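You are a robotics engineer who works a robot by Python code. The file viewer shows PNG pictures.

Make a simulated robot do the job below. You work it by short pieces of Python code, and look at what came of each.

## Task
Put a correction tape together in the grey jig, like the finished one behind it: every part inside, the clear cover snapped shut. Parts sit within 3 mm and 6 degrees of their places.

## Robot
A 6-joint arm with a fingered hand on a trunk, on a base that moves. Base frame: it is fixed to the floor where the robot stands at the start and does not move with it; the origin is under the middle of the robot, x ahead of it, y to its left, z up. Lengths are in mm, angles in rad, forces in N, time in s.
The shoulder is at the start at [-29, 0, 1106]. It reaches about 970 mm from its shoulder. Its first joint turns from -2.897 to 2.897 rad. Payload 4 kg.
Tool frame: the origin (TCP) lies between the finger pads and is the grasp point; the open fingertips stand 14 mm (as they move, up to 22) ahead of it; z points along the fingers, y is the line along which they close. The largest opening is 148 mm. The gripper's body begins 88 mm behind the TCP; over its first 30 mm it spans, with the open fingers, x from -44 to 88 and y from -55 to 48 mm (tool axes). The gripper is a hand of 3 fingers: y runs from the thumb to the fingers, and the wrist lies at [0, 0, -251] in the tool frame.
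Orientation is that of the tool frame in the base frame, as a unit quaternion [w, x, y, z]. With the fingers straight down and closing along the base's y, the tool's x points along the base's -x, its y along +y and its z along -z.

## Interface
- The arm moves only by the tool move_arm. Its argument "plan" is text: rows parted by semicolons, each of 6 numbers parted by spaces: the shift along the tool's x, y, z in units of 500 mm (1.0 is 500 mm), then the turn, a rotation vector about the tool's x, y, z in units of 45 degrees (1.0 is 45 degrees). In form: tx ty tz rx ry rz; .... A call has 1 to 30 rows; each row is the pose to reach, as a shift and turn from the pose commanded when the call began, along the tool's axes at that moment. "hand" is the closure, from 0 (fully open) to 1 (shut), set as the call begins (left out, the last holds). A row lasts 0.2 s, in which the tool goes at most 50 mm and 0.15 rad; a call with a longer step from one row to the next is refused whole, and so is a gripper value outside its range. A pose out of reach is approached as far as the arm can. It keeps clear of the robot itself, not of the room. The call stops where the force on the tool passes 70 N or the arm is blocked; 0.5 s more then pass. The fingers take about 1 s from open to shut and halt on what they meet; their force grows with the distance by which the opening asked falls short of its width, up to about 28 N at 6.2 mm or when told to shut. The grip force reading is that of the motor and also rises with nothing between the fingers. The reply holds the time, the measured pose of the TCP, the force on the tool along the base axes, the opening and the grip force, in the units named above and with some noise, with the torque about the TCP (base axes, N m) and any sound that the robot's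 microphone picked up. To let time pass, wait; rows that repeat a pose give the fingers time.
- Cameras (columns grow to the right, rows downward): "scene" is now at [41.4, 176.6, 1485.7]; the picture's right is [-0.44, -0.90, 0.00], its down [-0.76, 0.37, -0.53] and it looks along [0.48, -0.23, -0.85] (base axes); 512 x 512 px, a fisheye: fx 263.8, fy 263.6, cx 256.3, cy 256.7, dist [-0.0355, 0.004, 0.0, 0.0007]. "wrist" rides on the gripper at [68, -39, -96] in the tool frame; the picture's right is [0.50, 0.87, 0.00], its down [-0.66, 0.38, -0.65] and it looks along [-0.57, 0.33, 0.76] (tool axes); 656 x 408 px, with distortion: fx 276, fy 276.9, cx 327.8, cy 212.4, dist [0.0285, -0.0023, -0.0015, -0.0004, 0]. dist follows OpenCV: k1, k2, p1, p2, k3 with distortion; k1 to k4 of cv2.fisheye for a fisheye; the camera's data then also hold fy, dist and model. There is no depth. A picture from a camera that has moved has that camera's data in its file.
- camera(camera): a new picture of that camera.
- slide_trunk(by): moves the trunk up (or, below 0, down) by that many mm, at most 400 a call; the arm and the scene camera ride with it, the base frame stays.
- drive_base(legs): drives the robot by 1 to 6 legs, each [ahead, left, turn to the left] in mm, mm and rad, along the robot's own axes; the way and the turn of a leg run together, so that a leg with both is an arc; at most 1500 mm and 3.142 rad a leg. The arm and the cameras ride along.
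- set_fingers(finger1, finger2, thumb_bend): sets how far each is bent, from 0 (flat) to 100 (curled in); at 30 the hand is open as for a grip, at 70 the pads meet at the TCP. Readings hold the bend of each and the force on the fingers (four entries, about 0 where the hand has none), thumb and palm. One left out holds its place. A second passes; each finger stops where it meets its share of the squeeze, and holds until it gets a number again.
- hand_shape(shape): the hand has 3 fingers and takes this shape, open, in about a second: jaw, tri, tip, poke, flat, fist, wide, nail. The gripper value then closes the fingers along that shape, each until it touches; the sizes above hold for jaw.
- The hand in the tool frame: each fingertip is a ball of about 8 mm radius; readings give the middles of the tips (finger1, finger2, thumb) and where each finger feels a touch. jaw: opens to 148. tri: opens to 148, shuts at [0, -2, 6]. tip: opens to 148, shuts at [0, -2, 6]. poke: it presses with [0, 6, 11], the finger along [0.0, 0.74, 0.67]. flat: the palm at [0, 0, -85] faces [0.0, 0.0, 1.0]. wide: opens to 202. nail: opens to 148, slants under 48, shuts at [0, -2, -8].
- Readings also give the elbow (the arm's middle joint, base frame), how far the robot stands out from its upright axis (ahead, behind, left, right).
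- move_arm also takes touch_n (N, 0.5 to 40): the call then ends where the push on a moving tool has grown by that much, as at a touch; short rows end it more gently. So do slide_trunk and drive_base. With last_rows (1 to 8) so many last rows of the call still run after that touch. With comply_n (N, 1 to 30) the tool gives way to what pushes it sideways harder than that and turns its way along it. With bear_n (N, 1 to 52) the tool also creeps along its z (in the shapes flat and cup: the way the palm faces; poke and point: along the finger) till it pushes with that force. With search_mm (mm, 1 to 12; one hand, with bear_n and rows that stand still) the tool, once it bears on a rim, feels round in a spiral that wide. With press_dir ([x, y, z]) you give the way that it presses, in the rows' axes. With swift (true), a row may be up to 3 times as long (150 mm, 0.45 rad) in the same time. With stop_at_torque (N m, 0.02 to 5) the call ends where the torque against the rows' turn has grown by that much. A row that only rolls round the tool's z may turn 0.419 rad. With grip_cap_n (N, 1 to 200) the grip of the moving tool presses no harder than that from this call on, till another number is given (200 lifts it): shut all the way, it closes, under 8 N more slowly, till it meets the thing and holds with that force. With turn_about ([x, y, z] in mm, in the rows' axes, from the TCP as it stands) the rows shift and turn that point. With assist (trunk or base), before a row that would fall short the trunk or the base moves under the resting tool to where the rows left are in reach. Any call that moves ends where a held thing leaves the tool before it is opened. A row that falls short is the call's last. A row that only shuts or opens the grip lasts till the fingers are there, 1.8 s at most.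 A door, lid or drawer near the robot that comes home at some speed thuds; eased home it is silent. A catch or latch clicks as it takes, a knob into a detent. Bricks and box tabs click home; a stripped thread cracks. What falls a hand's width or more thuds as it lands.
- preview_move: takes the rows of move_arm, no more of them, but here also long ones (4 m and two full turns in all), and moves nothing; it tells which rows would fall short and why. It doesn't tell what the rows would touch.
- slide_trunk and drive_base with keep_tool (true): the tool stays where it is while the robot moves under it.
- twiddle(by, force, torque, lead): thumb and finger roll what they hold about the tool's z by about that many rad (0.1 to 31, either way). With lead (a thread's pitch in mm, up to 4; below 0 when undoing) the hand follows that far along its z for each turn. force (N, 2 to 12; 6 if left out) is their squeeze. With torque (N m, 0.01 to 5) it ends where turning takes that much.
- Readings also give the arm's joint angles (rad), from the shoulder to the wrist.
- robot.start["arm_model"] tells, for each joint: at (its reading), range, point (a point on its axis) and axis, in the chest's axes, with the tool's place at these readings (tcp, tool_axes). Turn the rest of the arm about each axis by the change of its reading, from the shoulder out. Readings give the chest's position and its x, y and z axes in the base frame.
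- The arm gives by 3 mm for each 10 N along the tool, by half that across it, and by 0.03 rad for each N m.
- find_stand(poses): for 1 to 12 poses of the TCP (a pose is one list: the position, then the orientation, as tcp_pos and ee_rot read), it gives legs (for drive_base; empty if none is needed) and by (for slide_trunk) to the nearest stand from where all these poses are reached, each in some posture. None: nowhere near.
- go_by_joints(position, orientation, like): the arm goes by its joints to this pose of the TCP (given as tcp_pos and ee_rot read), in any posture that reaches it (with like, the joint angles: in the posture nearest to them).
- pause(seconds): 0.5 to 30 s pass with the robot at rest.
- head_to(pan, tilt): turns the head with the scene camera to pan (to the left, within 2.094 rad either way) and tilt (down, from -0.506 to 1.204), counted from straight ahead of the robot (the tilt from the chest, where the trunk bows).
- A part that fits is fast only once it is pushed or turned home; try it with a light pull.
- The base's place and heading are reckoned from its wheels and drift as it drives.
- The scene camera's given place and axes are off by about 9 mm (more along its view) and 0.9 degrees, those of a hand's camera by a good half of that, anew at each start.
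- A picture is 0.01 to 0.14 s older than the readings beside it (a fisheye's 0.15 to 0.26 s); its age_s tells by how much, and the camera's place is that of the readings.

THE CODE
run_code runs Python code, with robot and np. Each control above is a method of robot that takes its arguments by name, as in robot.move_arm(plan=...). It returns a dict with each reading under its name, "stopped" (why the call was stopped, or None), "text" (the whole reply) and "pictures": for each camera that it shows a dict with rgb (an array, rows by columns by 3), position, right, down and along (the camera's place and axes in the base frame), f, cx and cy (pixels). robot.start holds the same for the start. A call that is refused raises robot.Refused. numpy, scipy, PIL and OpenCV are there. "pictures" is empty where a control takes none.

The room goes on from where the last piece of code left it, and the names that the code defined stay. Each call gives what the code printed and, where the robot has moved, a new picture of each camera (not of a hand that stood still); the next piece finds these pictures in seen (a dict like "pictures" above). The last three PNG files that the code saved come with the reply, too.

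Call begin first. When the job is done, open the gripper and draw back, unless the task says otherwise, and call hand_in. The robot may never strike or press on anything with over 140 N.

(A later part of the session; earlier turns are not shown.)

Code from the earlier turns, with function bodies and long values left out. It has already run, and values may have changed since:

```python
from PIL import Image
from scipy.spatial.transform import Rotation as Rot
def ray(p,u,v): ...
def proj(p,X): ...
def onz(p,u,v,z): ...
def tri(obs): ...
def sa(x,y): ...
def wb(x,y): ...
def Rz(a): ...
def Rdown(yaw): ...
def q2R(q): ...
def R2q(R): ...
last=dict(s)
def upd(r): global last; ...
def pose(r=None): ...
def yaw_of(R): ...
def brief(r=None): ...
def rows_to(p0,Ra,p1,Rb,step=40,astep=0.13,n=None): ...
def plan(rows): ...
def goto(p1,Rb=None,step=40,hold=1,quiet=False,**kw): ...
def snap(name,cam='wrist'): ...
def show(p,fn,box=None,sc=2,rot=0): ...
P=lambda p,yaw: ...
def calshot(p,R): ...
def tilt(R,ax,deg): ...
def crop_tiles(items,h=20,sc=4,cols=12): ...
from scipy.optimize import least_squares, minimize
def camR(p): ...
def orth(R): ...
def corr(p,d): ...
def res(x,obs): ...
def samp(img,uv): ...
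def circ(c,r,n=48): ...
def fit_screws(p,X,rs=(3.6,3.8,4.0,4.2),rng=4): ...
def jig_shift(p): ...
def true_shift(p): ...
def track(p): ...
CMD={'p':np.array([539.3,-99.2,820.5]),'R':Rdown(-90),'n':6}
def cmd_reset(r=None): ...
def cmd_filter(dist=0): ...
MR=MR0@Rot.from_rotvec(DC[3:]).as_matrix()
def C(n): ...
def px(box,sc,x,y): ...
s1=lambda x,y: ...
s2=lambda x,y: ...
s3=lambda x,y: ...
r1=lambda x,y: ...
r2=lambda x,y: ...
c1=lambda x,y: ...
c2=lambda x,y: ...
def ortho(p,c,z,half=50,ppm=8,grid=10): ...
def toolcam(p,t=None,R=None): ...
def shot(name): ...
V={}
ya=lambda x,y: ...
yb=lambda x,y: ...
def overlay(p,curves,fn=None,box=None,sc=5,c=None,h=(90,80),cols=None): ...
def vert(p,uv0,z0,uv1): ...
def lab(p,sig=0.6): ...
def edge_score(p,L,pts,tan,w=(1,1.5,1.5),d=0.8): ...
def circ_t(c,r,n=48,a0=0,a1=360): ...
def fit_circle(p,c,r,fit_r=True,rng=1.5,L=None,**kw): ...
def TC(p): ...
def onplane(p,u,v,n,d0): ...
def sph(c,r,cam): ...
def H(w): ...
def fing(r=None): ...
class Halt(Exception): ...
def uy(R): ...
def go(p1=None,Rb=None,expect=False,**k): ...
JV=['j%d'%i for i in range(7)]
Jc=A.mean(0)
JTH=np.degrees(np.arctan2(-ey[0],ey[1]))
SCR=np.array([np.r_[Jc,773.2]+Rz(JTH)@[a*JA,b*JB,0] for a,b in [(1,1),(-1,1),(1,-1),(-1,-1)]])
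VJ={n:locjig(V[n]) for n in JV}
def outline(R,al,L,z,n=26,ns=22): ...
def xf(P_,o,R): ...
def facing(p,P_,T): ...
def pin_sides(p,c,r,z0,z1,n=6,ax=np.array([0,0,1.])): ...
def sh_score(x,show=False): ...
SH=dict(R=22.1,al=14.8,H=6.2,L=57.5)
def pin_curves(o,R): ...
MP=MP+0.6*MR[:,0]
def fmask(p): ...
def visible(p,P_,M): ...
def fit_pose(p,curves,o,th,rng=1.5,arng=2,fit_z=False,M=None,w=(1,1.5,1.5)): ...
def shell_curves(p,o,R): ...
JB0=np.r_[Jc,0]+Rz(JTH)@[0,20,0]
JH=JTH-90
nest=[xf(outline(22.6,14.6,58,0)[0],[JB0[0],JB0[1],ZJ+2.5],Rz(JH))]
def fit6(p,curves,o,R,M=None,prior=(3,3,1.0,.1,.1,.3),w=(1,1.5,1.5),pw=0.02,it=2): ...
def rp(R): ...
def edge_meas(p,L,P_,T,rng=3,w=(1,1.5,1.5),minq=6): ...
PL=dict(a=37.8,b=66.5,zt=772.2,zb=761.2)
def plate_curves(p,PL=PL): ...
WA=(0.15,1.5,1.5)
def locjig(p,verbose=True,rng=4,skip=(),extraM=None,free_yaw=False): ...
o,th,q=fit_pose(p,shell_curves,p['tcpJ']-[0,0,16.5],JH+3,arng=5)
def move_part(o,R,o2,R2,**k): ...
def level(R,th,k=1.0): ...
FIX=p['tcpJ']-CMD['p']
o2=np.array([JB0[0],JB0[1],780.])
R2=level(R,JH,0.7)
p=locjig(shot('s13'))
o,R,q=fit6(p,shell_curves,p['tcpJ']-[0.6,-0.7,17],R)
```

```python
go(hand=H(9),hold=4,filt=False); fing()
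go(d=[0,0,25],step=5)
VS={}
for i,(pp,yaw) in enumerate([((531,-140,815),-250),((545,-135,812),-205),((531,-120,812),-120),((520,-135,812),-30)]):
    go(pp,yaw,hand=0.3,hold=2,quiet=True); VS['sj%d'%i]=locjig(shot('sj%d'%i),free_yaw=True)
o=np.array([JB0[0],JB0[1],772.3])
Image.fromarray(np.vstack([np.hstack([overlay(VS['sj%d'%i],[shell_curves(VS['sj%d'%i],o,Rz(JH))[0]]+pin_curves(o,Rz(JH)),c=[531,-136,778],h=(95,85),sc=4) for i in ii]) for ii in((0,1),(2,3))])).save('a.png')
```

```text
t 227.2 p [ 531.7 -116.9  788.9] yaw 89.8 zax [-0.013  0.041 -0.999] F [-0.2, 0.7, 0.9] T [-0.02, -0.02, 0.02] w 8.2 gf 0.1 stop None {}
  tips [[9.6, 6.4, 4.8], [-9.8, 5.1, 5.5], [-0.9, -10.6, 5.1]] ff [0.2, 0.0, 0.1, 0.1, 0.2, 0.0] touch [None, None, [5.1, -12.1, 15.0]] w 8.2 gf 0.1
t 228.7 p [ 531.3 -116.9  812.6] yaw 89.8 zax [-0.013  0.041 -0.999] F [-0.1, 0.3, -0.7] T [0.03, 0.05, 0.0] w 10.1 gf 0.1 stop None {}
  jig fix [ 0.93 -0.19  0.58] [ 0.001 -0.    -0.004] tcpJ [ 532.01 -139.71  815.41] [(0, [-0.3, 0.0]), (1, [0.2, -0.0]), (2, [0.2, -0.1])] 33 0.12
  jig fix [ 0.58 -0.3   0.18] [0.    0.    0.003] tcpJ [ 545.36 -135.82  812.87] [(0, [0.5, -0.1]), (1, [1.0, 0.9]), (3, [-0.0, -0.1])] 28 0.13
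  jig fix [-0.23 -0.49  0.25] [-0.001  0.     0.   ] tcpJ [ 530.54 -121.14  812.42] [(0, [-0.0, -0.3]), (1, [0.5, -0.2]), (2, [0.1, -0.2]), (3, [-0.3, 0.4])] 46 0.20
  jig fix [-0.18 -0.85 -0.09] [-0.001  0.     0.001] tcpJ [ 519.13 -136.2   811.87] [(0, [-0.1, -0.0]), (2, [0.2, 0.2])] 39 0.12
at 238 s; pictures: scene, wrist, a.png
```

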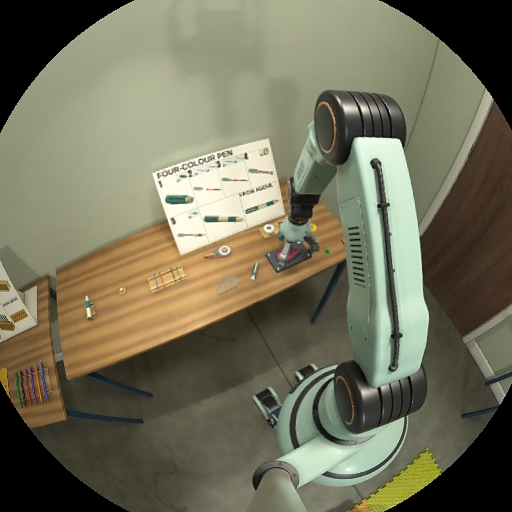

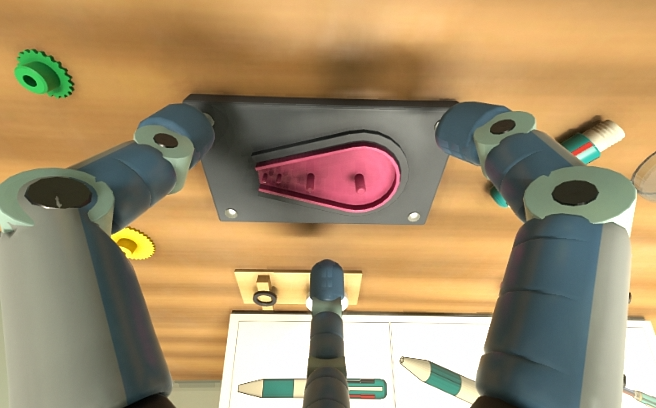

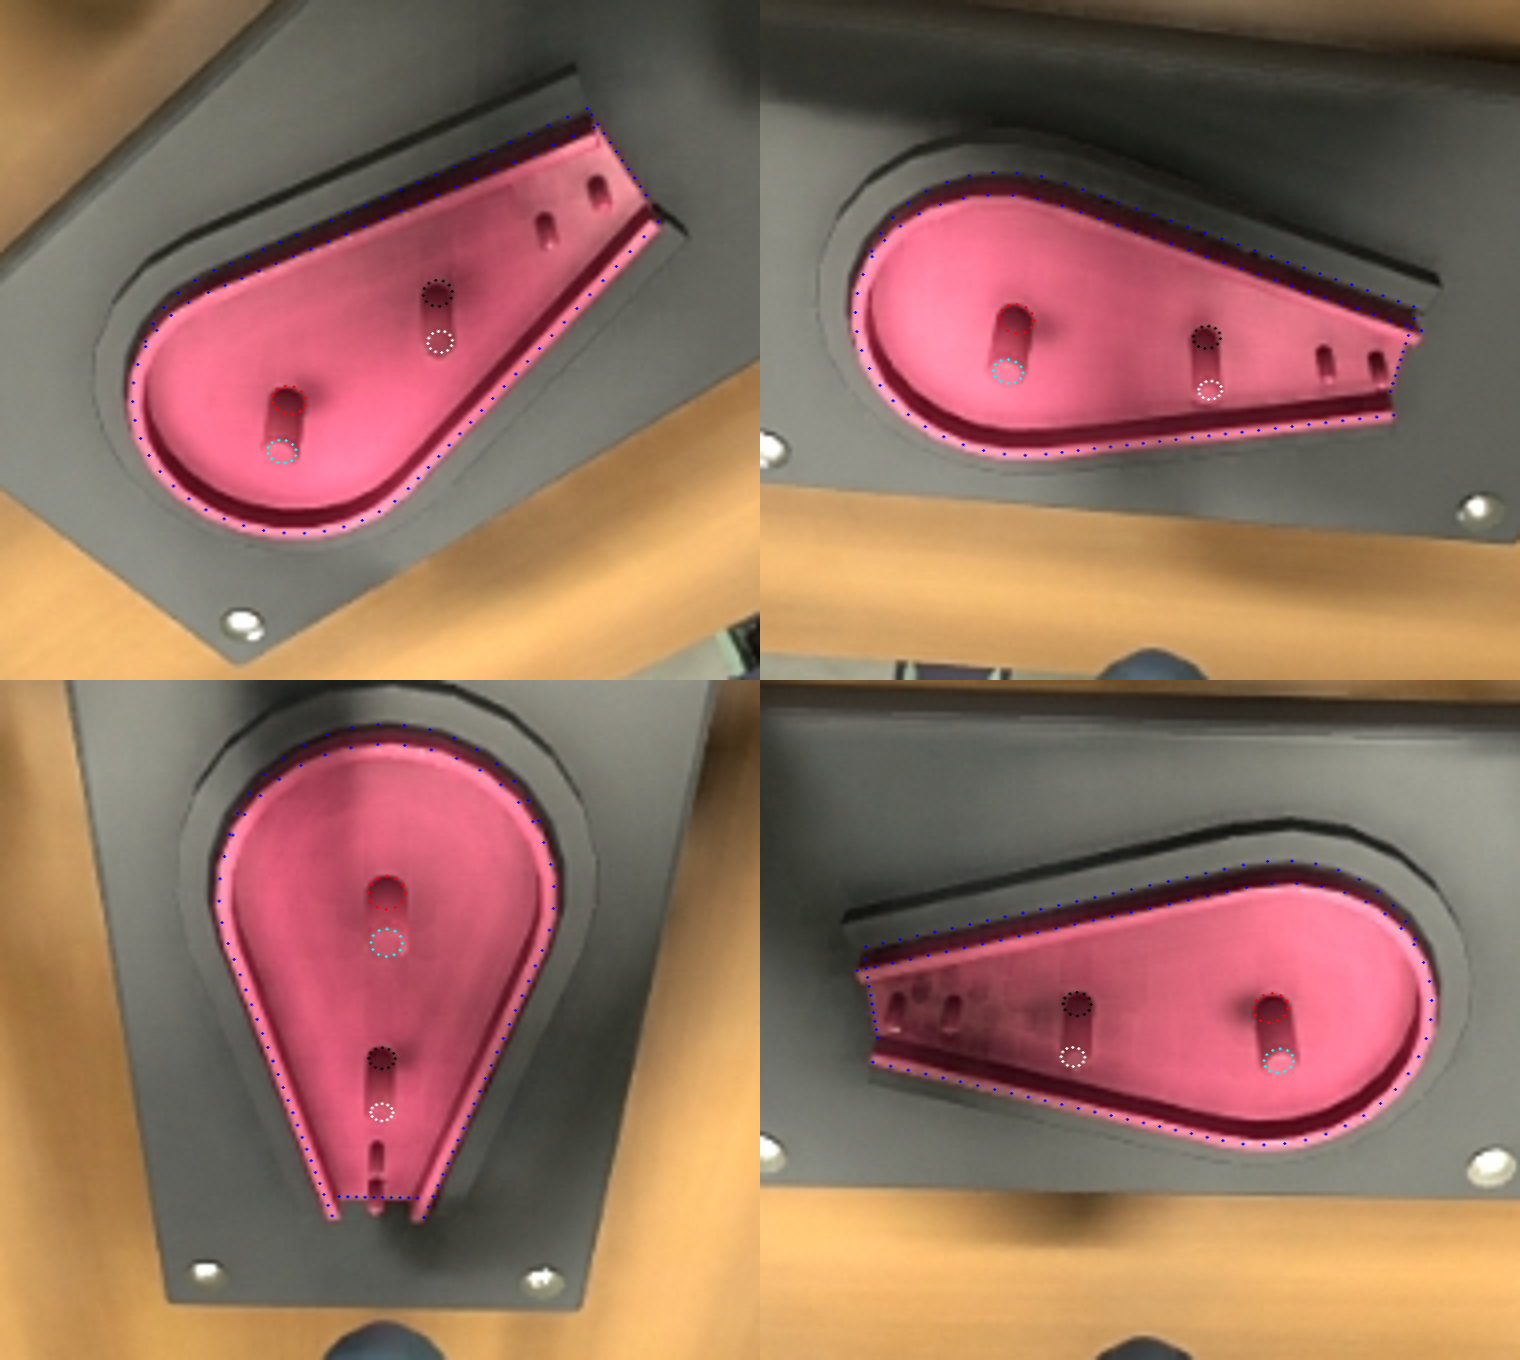

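```python
LS={n:lab(p) for n,p in VS.items()}
x=np.array([JB0[0],JB0[1],JH,779.0,22.2,14.8])
def top(x): 
    P_,T=outline(x[4],x[5],56,0); R=Rz(x[2]); return xf(P_,[x[0],x[1],x[3]],R),T@R.T
for rep in range(3):
    data=[]
    for n,p in VS.items():
        P_,T=top(x); fc=facing(p,P_,T)
        uv1,nr,ok1=edge_meas(p,LS[n],P_,T,rng=2,w=(0.1,1.5,.5)); uv2,nr,ok2=edge_meas(p,LS[n],P_,T,rng=2,w=(1,0,0))
        data.append((p,np.where(fc[:,None],uv2,uv1),nr,np.where(fc,ok2,ok1)))
    s_=least_squares(lambda x:np.concatenate([np.einsum('ij,ij->i',proj(p,top(x)[0])-uv,nr)[ok] for p,uv,nr,ok in data]),x,loss='soft_l1',f_scale=.3); x=s_.x; print(x,np.std(s_.fun))
def pin_fit(c,r,z0,z1,views=VS):
    def sc(y): return -sum(edge_score(p,LS[n],*pin_sides(p,[y[0],y[1],0],y[2],z0,z1,n=10),w=(1,.5,.5),d=.7) for n,p in views.items())
    G=[(c[0]+a,c[1]+b,r) for a in np.arange(-.8,.81,.2) for b in np.arange(-.8,.81,.2)]
    y0=np.array(min(G,key=sc)); return minimize(sc,y0,method='Nelder-Mead',options=dict(initial_simplex=np.vstack([y0,y0+.15*np.eye(3)]))).x
PIN={}
for nm,s,r_,z1 in [('big',0,2.5,783),('mid',28,2,783),('p1',45.8,1.2,778),('p2',53.8,1.2,778)]:
    c=np.r_[x[:2],0]+Rz(x[2])@[s,0,0]; y=pin_fit(c,r_,775,z1); PIN[nm]=y; print(nm,y,(np.r_[y[:2],0]-np.r_[x[:2],0])@Rz(x[2]))
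SHX=x.copy()
Image.fromarray(np.vstack([np.hstack([overlay(VS['sj%d'%i],[top(x)[0]]+[circ([*PIN[k][:2],z],PIN[k][2],10) for k,z in [('big',787),('mid',787),('p1',779.6),('p2',779.6)]],c=[531,-145,778],h=(65,60),sc=6) for i in ii]) for ii in((0,1),(2,3))])).save('a.png')
```

```text
[ 531.195 -117.485  -92.017  779.567   22.488   14.955] 0.18415428815822596
[ 531.193 -117.497  -92.017  779.553   22.486   14.967] 0.18710944807443428
[ 531.196 -117.498  -92.021  779.554   22.487   14.972] 0.18244621336181072
big [ 531.255 -117.363    2.711] [-0.137  0.054  0.   ]
mid [ 530.28  -145.203    2.101] [27.72   0.062  0.   ]
p1 [ 529.57  -163.057    1.218] [45.588 -0.018  0.   ]
p2 [ 529.32  -170.95     1.213] [53.485  0.011  0.   ]
at 238 s; pictures: a.png
```

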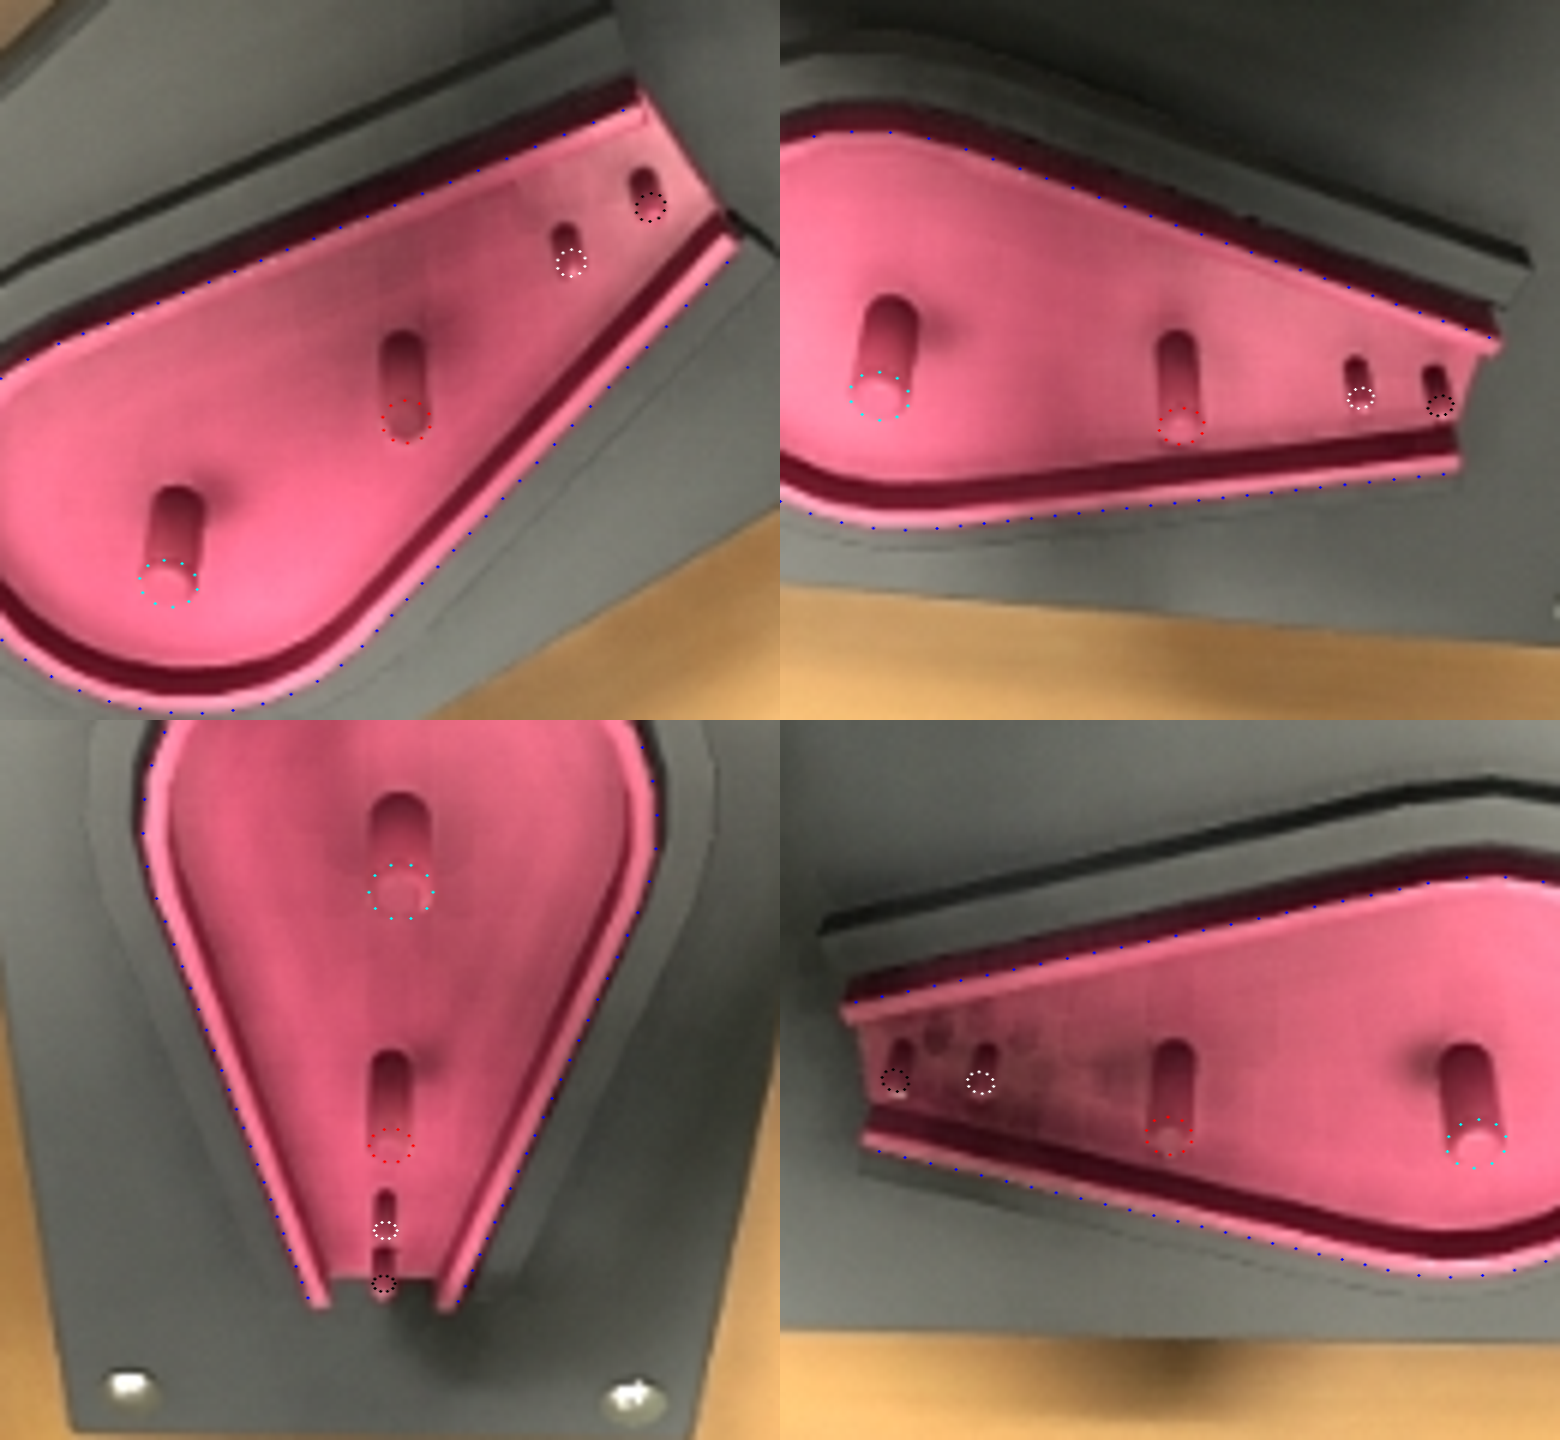

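```python
SH.update(R=22.45,al=14.95,H=7.1); ZF=774.0
go([560,-260,815],-30,quiet=True)
TP=[545,-300]
for sh,z in [('tip',780),('nail',768)]:
    upd(robot.hand_shape(shape=sh))
    go([*TP,800],-30,hand=H(16),hold=6,quiet=True)
    go([*TP,z+2],quiet=True,step=10)
    go(d=[0,0,-12],step=1,touch_n=3,hold=0,expect=True); fing()
    go(d=[0,0,-1.2],hold=3,filt=False); fing(); print(last.get('mean force'))
    p=shot('tt'+sh); 
    go(d=[0,0,35],quiet=True,step=15)
Image.fromarray(np.hstack([overlay(V['tt'+sh],[],box=(248,130,408,270),sc=5) for sh in('tip','nail')])).save('a.png')
```

```text
t 245.6 p [ 545.8 -300.5  774.8] yaw -30.0 zax [-0.002  0.001 -1.   ] F [1.6, -0.3, 0.7] T [0.0, 0.0, -0.03] w 17.3 gf 0.0 stop stopped in row 10: the force on the tool changed by as much as was asked; the commanded pose now lies on the row's line, as far along as the tool got {}
  >> ["stopped in row 10: the force on the tool changed by as much as was asked; the commanded pose now lies on the row's line, as far along as the tool got"]
  tips [[13.8, 8.1, 5.9], [-12.9, 7.9, 5.8], [0.1, -14.8, 5.9]] ff [0.1, 0.3, 0.1, 0.1, 0.2, 0.0] touch None w 17.3 gf 0.0
t 246.9 p [ 545.9 -300.5  775.1] yaw -30.0 zax [ 0.  0. -1.] F [-0.3, -0.3, 2.7] T [-0.02, 0.01, 0.01] w 15.3 gf 0.1 stop None {}
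  tips [[13.8, 8.1, 5.9], [-12.9, 7.9, 5.8], [0.1, -14.8, 5.9]] ff [0.0, 1.0, 0.0, 0.0, 2.6, 0.0] touch [None, [-12.9, 7.2, 15.0], [0.0, -16.6, 15.3]] w 15.3 gf 0.1
[-0.16, -0.03, 2.72]
t 255.1 p [ 545.5 -300.6  760.5] yaw -30.0 zax [-0.002  0.001 -1.   ] F [0.3, 0.2, 0.9] T [0.01, 0.01, -0.01] w 16.6 gf 0.0 stop stopped in row 12: the force on the tool changed by as much as was asked; the commanded pose now lies on the row's line, as far along as the tool got {}
  >> ["stopped in row 12: the force on the tool changed by as much as was asked; the commanded pose now lies on the row's line, as far along as the tool got"]
  tips [[13.9, 8.1, -7.8], [-13.8, 7.6, -8.2], [-0.2, -16.2, -8.1]] ff [0.6, 0.1, 0.0, 0.0, 0.0, 0.1] touch [[13.9, 8.1, -0.4], None, None] w 16.6 gf 0.0
t 256.2 p [ 545.5 -300.7  760.1] yaw -30.1 zax [-0.002  0.001 -1.   ] F [0.4, -0.7, 2.4] T [-0.01, 0.0, 0.0] w 16.6 gf 0.0 stop None {}
  tips [[13.9, 8.1, -7.8], [-13.8, 7.6, -8.2], [-0.2, -16.2, -8.1]] ff [0.8, 1.0, 0.0, 0.0, 1.0, 0.0] touch [[14.2, 7.8, -1.6], [-14.6, 7.7, -1.1], [0.4, -15.4, 0.0]] w 16.6 gf 0.0
[0.17, -0.46, 2.28]
at 257 s; pictures: scene, wrist, a.png
```

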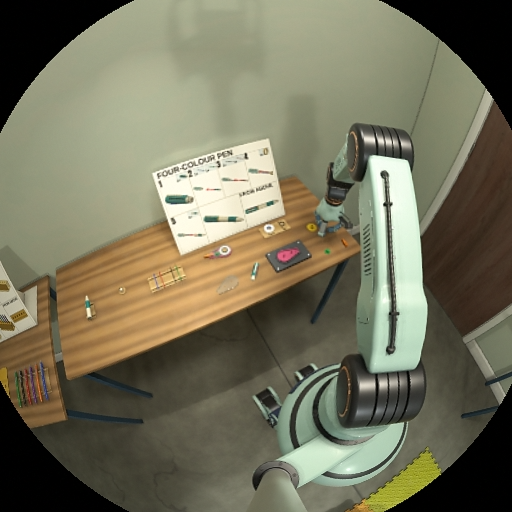

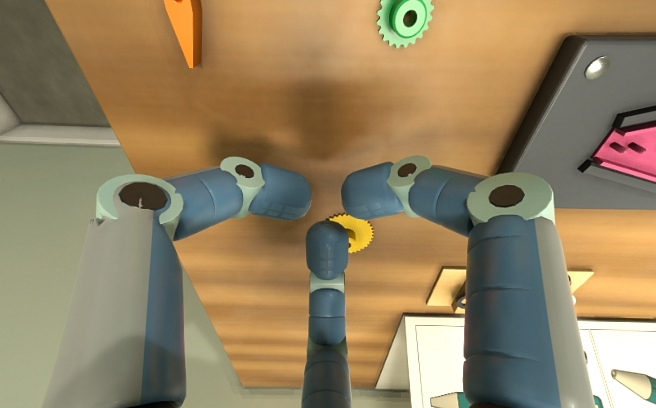

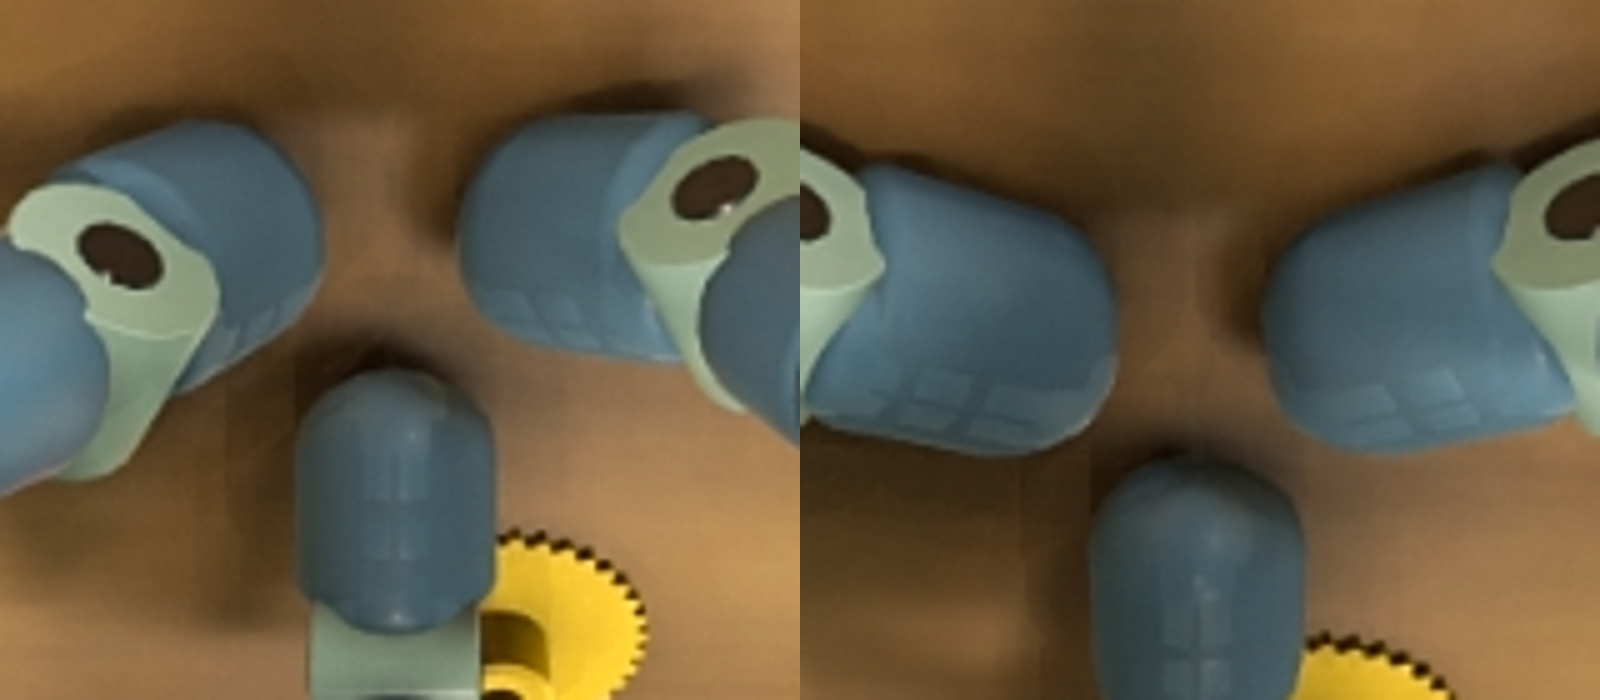

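```python
ZT=760.5
YAWY=-120
p=V['sj3']; yc=onz(seen['wrist'],349,232,762.5); print(yc)
go([yc[0],yc[1],790],YAWY,hand=H(24),hold=3)
p=shot('y20')
c,r_,q=fit_circle(p,[yc[0],yc[1],771],2.9,rng=4,fit_r=False); print(c,r_,q)
overlay(p,[circ(c,2.9,16),circ(c,5.4,24),circ([c[0],c[1],762.6],18.3,60),circ([c[0],c[1],762.6],6.15,24)],'a.png',c=c,h=(60,55),sc=8)
```

```text
[ 594.163 -287.121  762.5  ]
t 260.5 p [ 591.9 -286.3  789. ] yaw -120.2 zax [ 0.001  0.003 -1.   ] F [-0.2, 0.7, 0.7] T [0.02, -0.02, -0.02] w 23.2 gf 0.2 stop None {}
[ 599.862 -288.724  771.   ] 2.9 6.619642491964829
a.png box (278, 126, 398, 236) sc 8
at 261 s; pictures: scene, wrist, a.png
```

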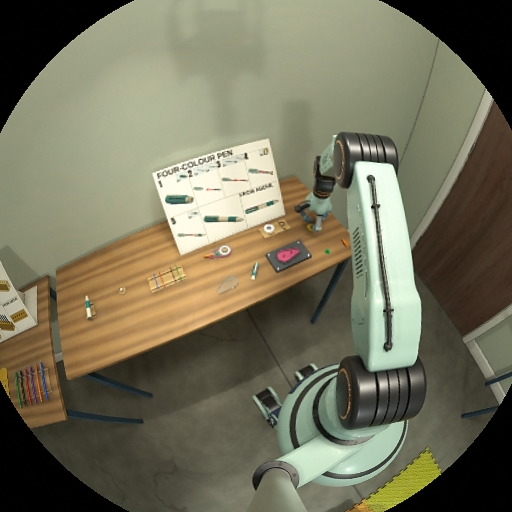

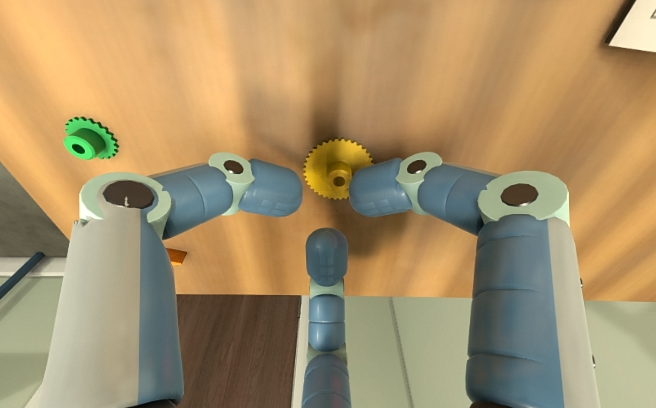

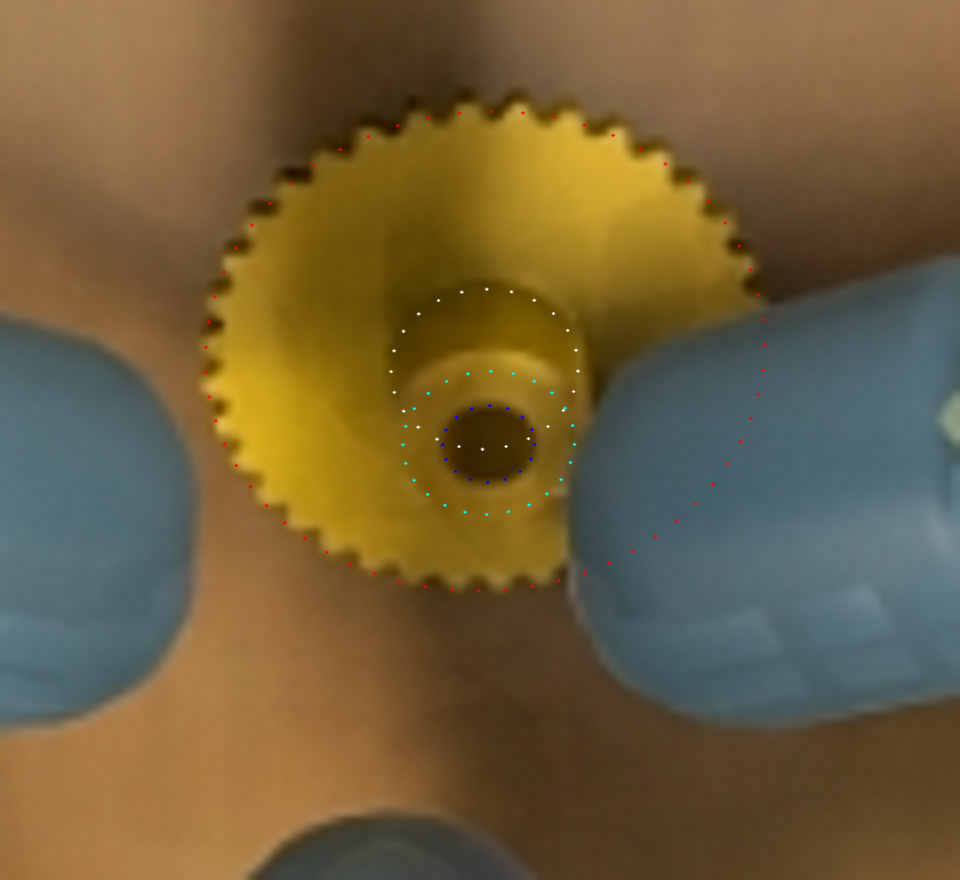

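```python
def yel_curves(p,o,R):
    parts=[circ_t([0,0,11.3],3.0,24)]
    a=np.degrees(np.arctan2(*(R.T@(p['position']-o))[[1,0]]))
    parts.append(circ_t([0,0,2.0],6.35,10,a-60,a+66))
    P_=np.vstack([x[0] for x in parts]);T=np.vstack([x[1] for x in parts])
    return xf(P_,o,R),T@R.T
c,r_,q=fit_circle(p,[c[0],c[1],771.8],3.0,rng=1.2); print(c,r_)
go([c[0],c[1],776],hand=H(19),step=5,hold=3)
p=shot('y21'); c,r_,q=fit_circle(p,[c[0],c[1],771.8],3.0,rng=2); print(c,r_)
go([c[0],c[1],766],step=3,hold=0,touch_n=3)
go(d=[0,0,-7],step=1,touch_n=3,hold=0,expect=True); fing()
p=shot('y22')
go(hand=1.0,grip_cap_n=5,bear_n=3,hold=8); fing()
pa=shot('y23')
go(d=[0,0,4],step=2); fing()
pb=shot('y24')
upd(robot.pause(seconds=8)); fing()
pc=shot('y25')
Image.fromarray(np.vstack([np.hstack([overlay(p_,[],box=(278,150,378,240),sc=6) for p_ in pp]) for pp in((p,pa),(pb,pc))])).save('a.png')
```

```text
[ 599.832 -288.195  771.8  ] 2.9341464598323537
t 262.0 p [ 598.7 -287.9  776.2] yaw -120.2 zax [ 0.002  0.001 -1.   ] F [-0.4, -0.3, 0.5] T [-0.02, 0.03, -0.02] w 18.6 gf 0.0 stop None {}
[ 599.484 -287.992  771.8  ] 2.877272467689
t 263.1 p [ 600.2 -288.1  765.6] yaw -120.2 zax [ 0.002  0.001 -1.   ] F [-0.9, 0.6, 0.2] T [-0.02, -0.01, 0.05] w 18.6 gf 0.1 stop None {}
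t 265.2 p [ 600.4 -288.8  761.9] yaw -120.2 zax [ 0.002  0.001 -1.   ] F [-0.2, 0.0, 0.3] T [-0.01, 0.01, -0.03] w 19.8 gf 0.1 stop stopped in row 8: the force on the tool changed by as much as was asked; the commanded pose now lies on the row's line, as far along as the tool got {}
  >> ["stopped in row 8: the force on the tool changed by as much as was asked; the commanded pose now lies on the row's line, as far along as the tool got"]
  tips [[16.4, 9.7, -8.6], [-14.8, 8.1, -8.0], [-0.6, -16.9, -7.9]] ff [0.2, 0.1, 0.0, 0.0, 0.5, 0.1] touch [None, None, [-0.9, -16.6, 0.5]] w 19.8 gf 0.1
t 267.8 p [ 601.  -288.4  760.5] yaw -120.2 zax [ 0.002  0.001 -1.   ] F [-0.3, -0.3, 4.6] T [0.0, 0.0, -0.01] w 11.2 gf 4.9 stop None {}
  tips [[11.2, 6.6, -9.2], [-10.5, 6.4, -9.3], [0.4, -12.2, -9.1]] ff [4.8, 5.5, 0.1, 0.0, 5.7, 0.1] touch [[7.1, 3.8, -6.7], [-7.1, 4.1, -6.7], [-0.1, -8.7, -6.9]] w 11.2 gf 4.9
t 268.7 p [ 600.5 -288.4  764.5] yaw -120.2 zax [ 0.002  0.001 -1.   ] F [0.4, -1.0, 0.3] T [0.03, 0.02, 0.03] w 10.7 gf 4.9 stop None {}
  tips [[11.2, 6.6, -9.2], [-10.5, 6.4, -9.3], [0.4, -12.2, -9.1]] ff [3.7, 3.6, 0.0, 0.0, 3.7, 0.0] touch [[5.7, 2.8, -8.8], [-6.1, 3.4, -8.1], [0.1, -7.4, -7.9]] w 10.7 gf 4.9
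  tips [[11.2, 6.6, -9.2], [-10.5, 6.4, -9.3], [0.4, -12.2, -9.1]] ff [3.4, 3.3, 0.0, 0.0, 3.2, 0.0] touch [[5.5, 3.5, -7.9], [-5.8, 3.0, -7.4], [0.3, -5.5, -8.6]] w 10.7 gf 4.9
at 277 s; pictures: scene, wrist, a.png
```

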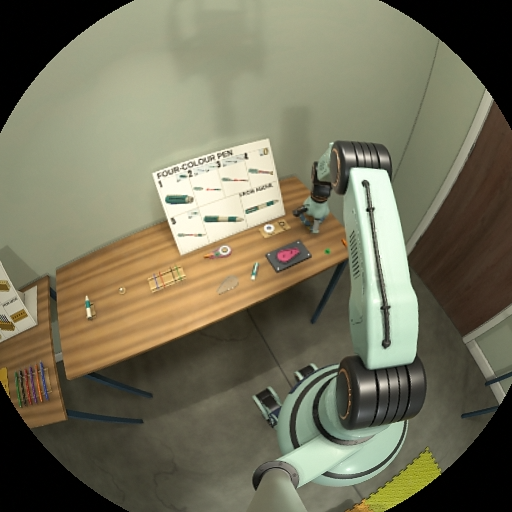

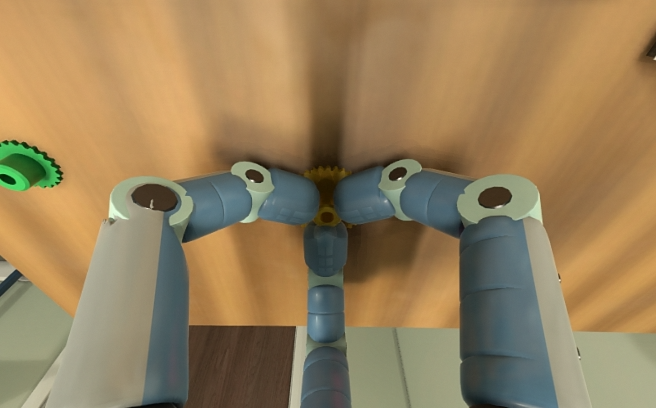

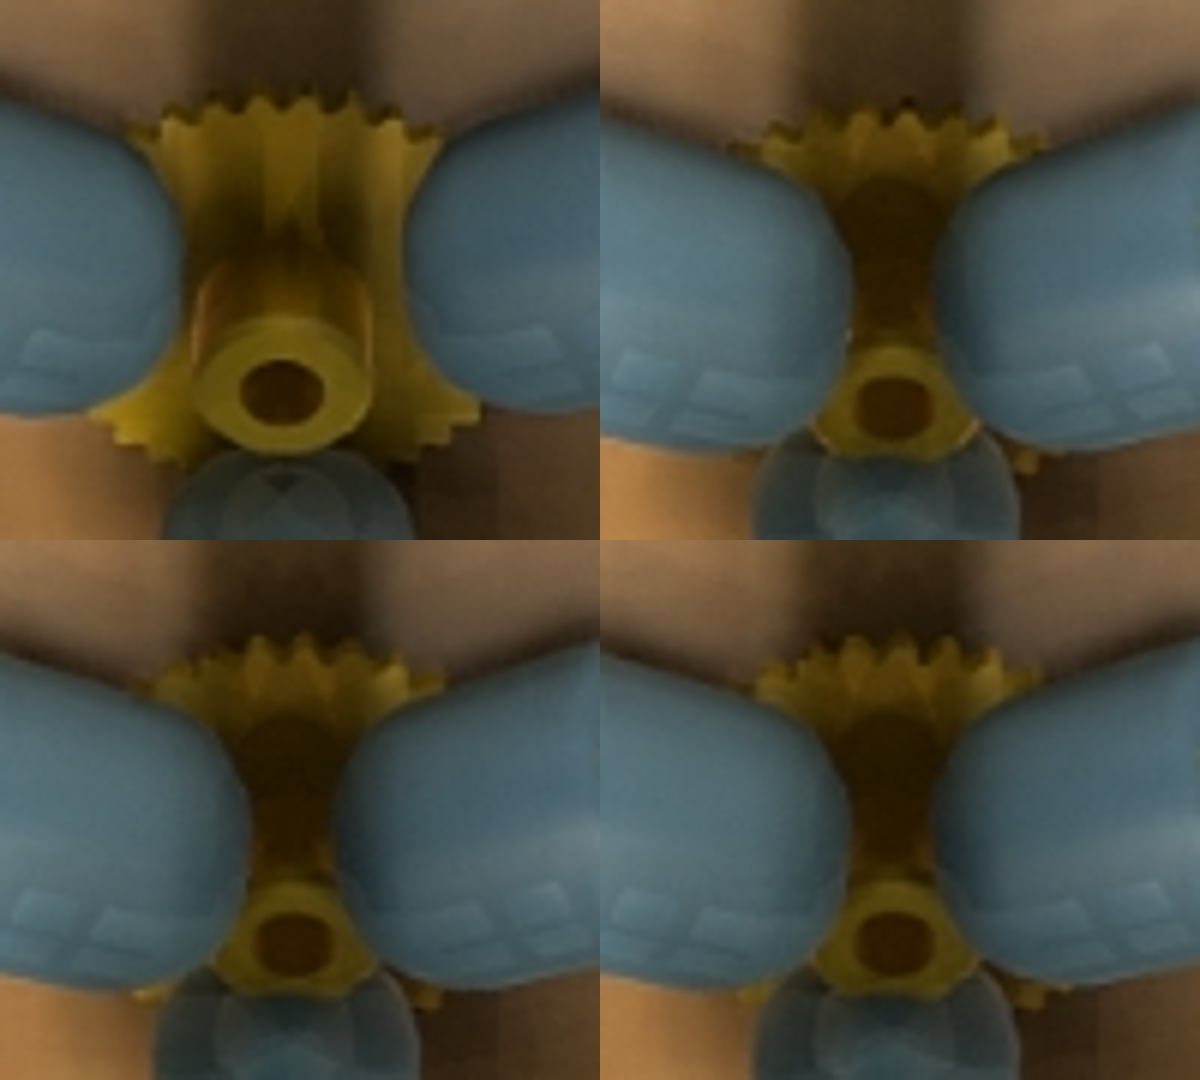

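```python
def held_circle(p,z,r,rng=1.5,c0=(0,0),**k):
    t=TC(p); c,r_,q=fit_circle(t,[c0[0],c0[1],z],r,rng=rng,**k); return c,r_,q
for n in('y22','y23','y24','y25'): print(n,held_circle(V[n],-10.5,2.9))
BIG=np.r_[PIN['big'][:2]]
go(d=[0,0,20],step=6,hold=0,quiet=True)
go([560,-215,790],-90,n=9,hold=0,quiet=True)
go([545,-170,797],-75,n=6,hold=0,quiet=True)
go([BIG[0],BIG[1],795],-60,n=6); fing()
p=locjig(shot('y26'),free_yaw=True)
c,r_,q=held_circle(p,-10.5,2.9); print(c,r_,q)
Rtool=camR(p)@MR.T; cw=p['tcpJ']+Rtool@c; print(cw,BIG)
overlay(p,[top(SHX)[0],circ(cw,2.9,16),circ(cw-[0,0,9.2],18.6,60),circ([*BIG,787.5],2.2,12)],'a.png',box=(228,100,428,260),sc=5)
```

```text
y22 (array([  0.869,  -1.078, -10.5  ]), np.float64(2.9026212426208406), np.float64(6.788309021261564))
y23 (array([  0.054,   0.304, -10.5  ]), np.float64(2.883710796693472), np.float64(5.088041377123525))
y24 (array([  0.321,   0.15 , -10.5  ]), np.float64(2.8756035838103946), np.float64(4.993227877417109))
y25 (array([  0.395,   0.168, -10.5  ]), np.float64(2.8754399196011864), np.float64(5.09857719636715))
t 283.5 p [ 530.5 -116.7  795.3] yaw -59.9 zax [-0.001 -0.002 -1.   ] F [0.3, -1.1, -0.6] T [-0.03, 0.02, -0.03] w 10.9 gf 4.8 stop None {}
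  tips [[11.2, 6.9, -8.7], [-10.7, 5.7, -9.0], [0.4, -12.2, -9.1]] ff [3.3, 3.0, 0.1, 0.1, 3.2, 0.0] touch [[6.0, 2.7, -8.9], [-6.4, 3.8, -9.7], [-0.4, -6.2, -9.0]] w 10.9 gf 4.8
  jig fix [-0.11 -0.78  0.09] [-0.  0. -0.] tcpJ [ 530.52 -117.9   794.93] [(1, [1.4, -0.0]), (2, [0.1, -0.0]), (3, [-1.7, 0.2])] 30 0.07
[  0.087   0.358 -10.5  ] 2.9053840032022578 6.020903107065166
[ 530.792 -117.646  805.432] [ 531.255 -117.363]
a.png box (228, 100, 428, 260) sc 5
at 283 s; pictures: scene, wrist, a.png
```

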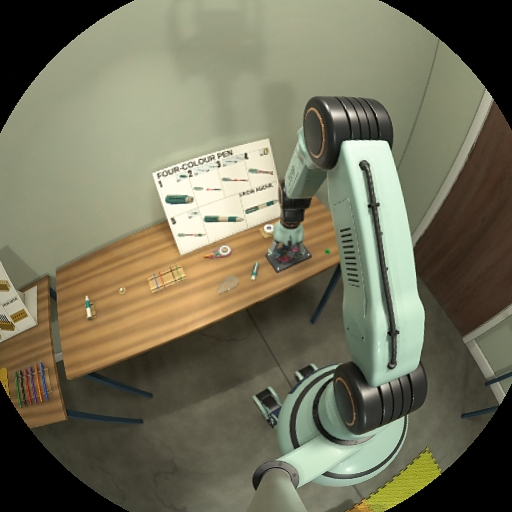

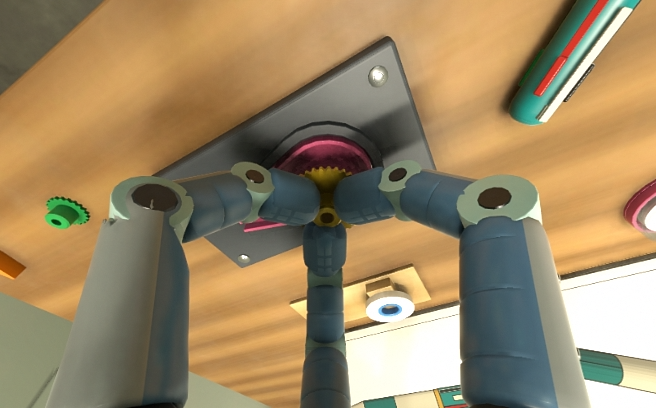

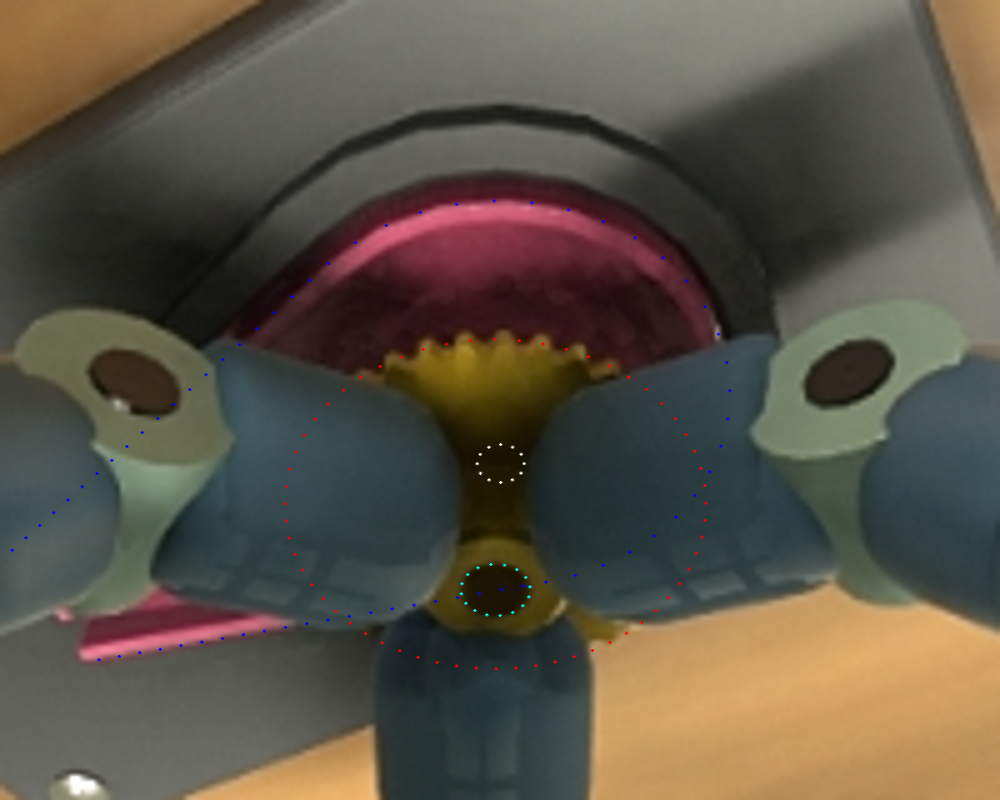

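```python
def held_world(p,c): return p['tcpJ']+camR(p)@MR.T@np.array(c)
go(d=[*(BIG-cw[:2]),-5],step=2,filt=False)
for k in range(3):
    p=locjig(shot('y27')); c,r_,q=held_circle(p,-10.5,2.9); cw=held_world(p,c); e=BIG-cw[:2]; print(c,cw,e)
    if np.linalg.norm(e)<0.3: break
    go(d=[*e,0],filt=False,quiet=True)
r=go(d=[0,0,-8],step=.8,touch_n=2.5,hold=0,expect=True,filt=False); fing()
p=locjig(shot('y28')); c,r_,q=held_circle(p,-10.5,2.9); cw=held_world(p,c); print(c,cw)
overlay(p,[top(SHX)[0],circ(cw,2.9,16),circ(cw-[0,0,9.2],18.6,60)],'a.png',box=(228,100,428,260),sc=5)
```

```text
t 284.4 p [ 532.2 -117.   788.8] yaw -59.9 zax [-0.002  0.001 -1.   ] F [0.4, -1.0, 0.4] T [0.04, 0.01, -0.03] w 10.9 gf 4.6 stop None {}
  jig fix [-0.04 -0.74 -0.33] [0.    0.    0.001] tcpJ [ 531.65 -117.59  789.47] [(1, [1.2, 0.0]), (2, [0.2, 0.0]), (3, [1.3, -1.6])] 31 0.12
[ -0.015   0.465 -10.5  ] [ 532.065 -117.382  799.966] [-0.81   0.019]
  jig fix [ 0.49 -0.77 -0.21] [-0. -0.  0.] tcpJ [ 531.73 -117.68  789.69] [(1, [1.2, -0.0]), (2, [0.1, -0.0]), (3, [2.1, -1.0])] 31 0.11
[ -0.013   0.47  -10.5  ] [ 532.139 -117.459  800.187] [-0.884  0.096]
  jig fix [ 0.38 -0.87  0.01] [-0.001 -0.001 -0.   ] tcpJ [ 530.13 -117.48  789.67] [(1, [0.6, -0.5]), (2, [0.0, 0.1]), (3, [2.0, -1.5])] 33 0.13
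[  0.014   0.454 -10.5  ] [ 530.509 -117.232  800.168] [ 0.746 -0.13 ]
t 288.7 p [ 530.2 -116.9  783.2] yaw -60.1 zax [-0.001  0.003 -1.   ] F [-0.3, 0.2, -0.3] T [-0.01, -0.01, 0.02] w 10.6 gf 4.6 stop None {}
  tips [[10.7, 6.6, -9.4], [-10.6, 5.6, -9.0], [0.4, -12.2, -9.1]] ff [3.6, 3.3, 0.0, 0.0, 3.6, 0.0] touch [[6.2, 2.8, -8.3], [-5.5, 3.3, -9.0], [0.1, -5.8, -8.8]] w 10.6 gf 4.6
  jig fix [-0.07 -0.75  0.84] [-0.001 -0.001  0.001] tcpJ [ 530.61 -117.41  782.97] [(1, [0.8, -0.3]), (2, [-0.1, 0.0]), (3, [-2.1, 1.8])] 34 0.11
[  0.329   0.05  -10.5  ] [ 530.479 -117.097  793.465]
a.png box (228, 100, 428, 260) sc 5
at 289 s; pictures: scene, wrist, a.png
```

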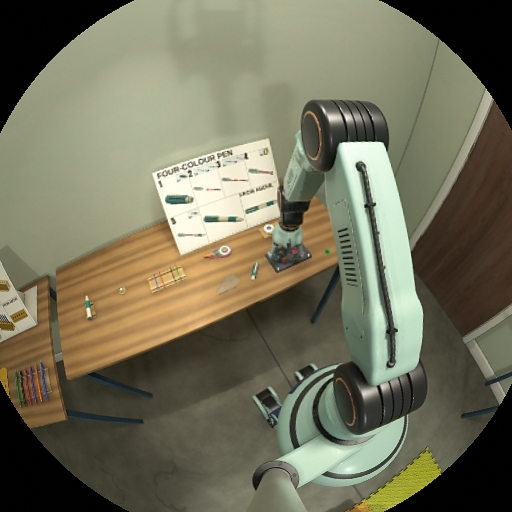

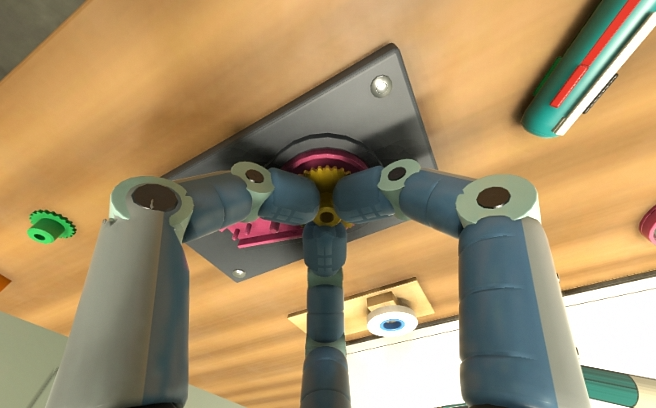

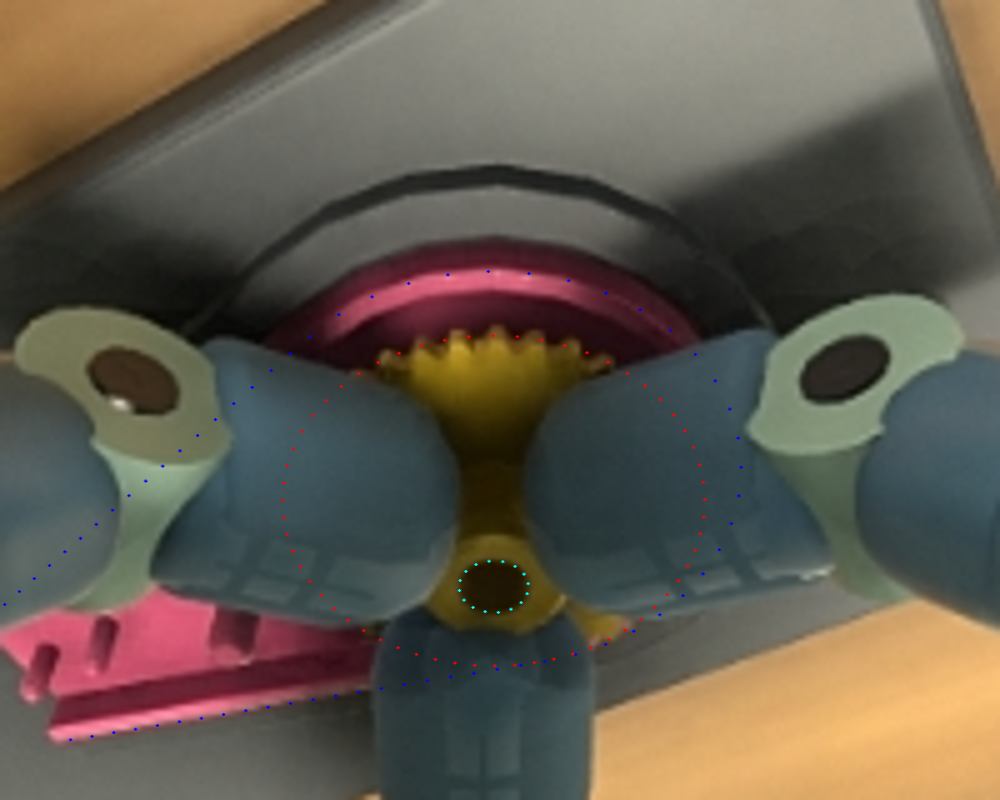

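```python
r=go(d=[0.4,0,-11],step=1,touch_n=3,hold=0,expect=True,filt=False); fing()
p=locjig(shot('y29')); show(p,'a.png',box=(228,100,428,260),sc=5)
```

```text
t 291.1 p [ 531.4 -116.4  776.5] yaw -60.1 zax [ 0.003  0.001 -1.   ] F [-0.3, 0.0, 1.1] T [-0.01, -0.05, 0.01] w 10.6 gf 5.0 stop stopped in row 10: the force on the tool changed by as much as was asked; the commanded pose now lies on the row's line, as far along as the tool got {}
  >> ["stopped in row 10: the force on the tool changed by as much as was asked; the commanded pose now lies on the row's line, as far along as the tool got"]
  tips [[10.7, 6.6, -9.4], [-11.1, 5.8, -8.9], [0.4, -12.2, -9.1]] ff [4.2, 4.6, 0.0, 0.1, 3.5, 0.0] touch [[6.2, 2.7, -9.2], [-9.1, 4.8, -7.0], [-0.3, -5.6, -9.2]] w 10.6 gf 5.0
  jig fix [-0.15 -1.8   0.11] [-0.001 -0.    -0.   ] tcpJ [ 530.52 -117.34  776.26] [(1, [0.6, -0.2]), (2, [-0.0, -0.0]), (3, [-1.8, 1.9])] 33 0.14
at 291 s; pictures: scene, wrist, a.png
```

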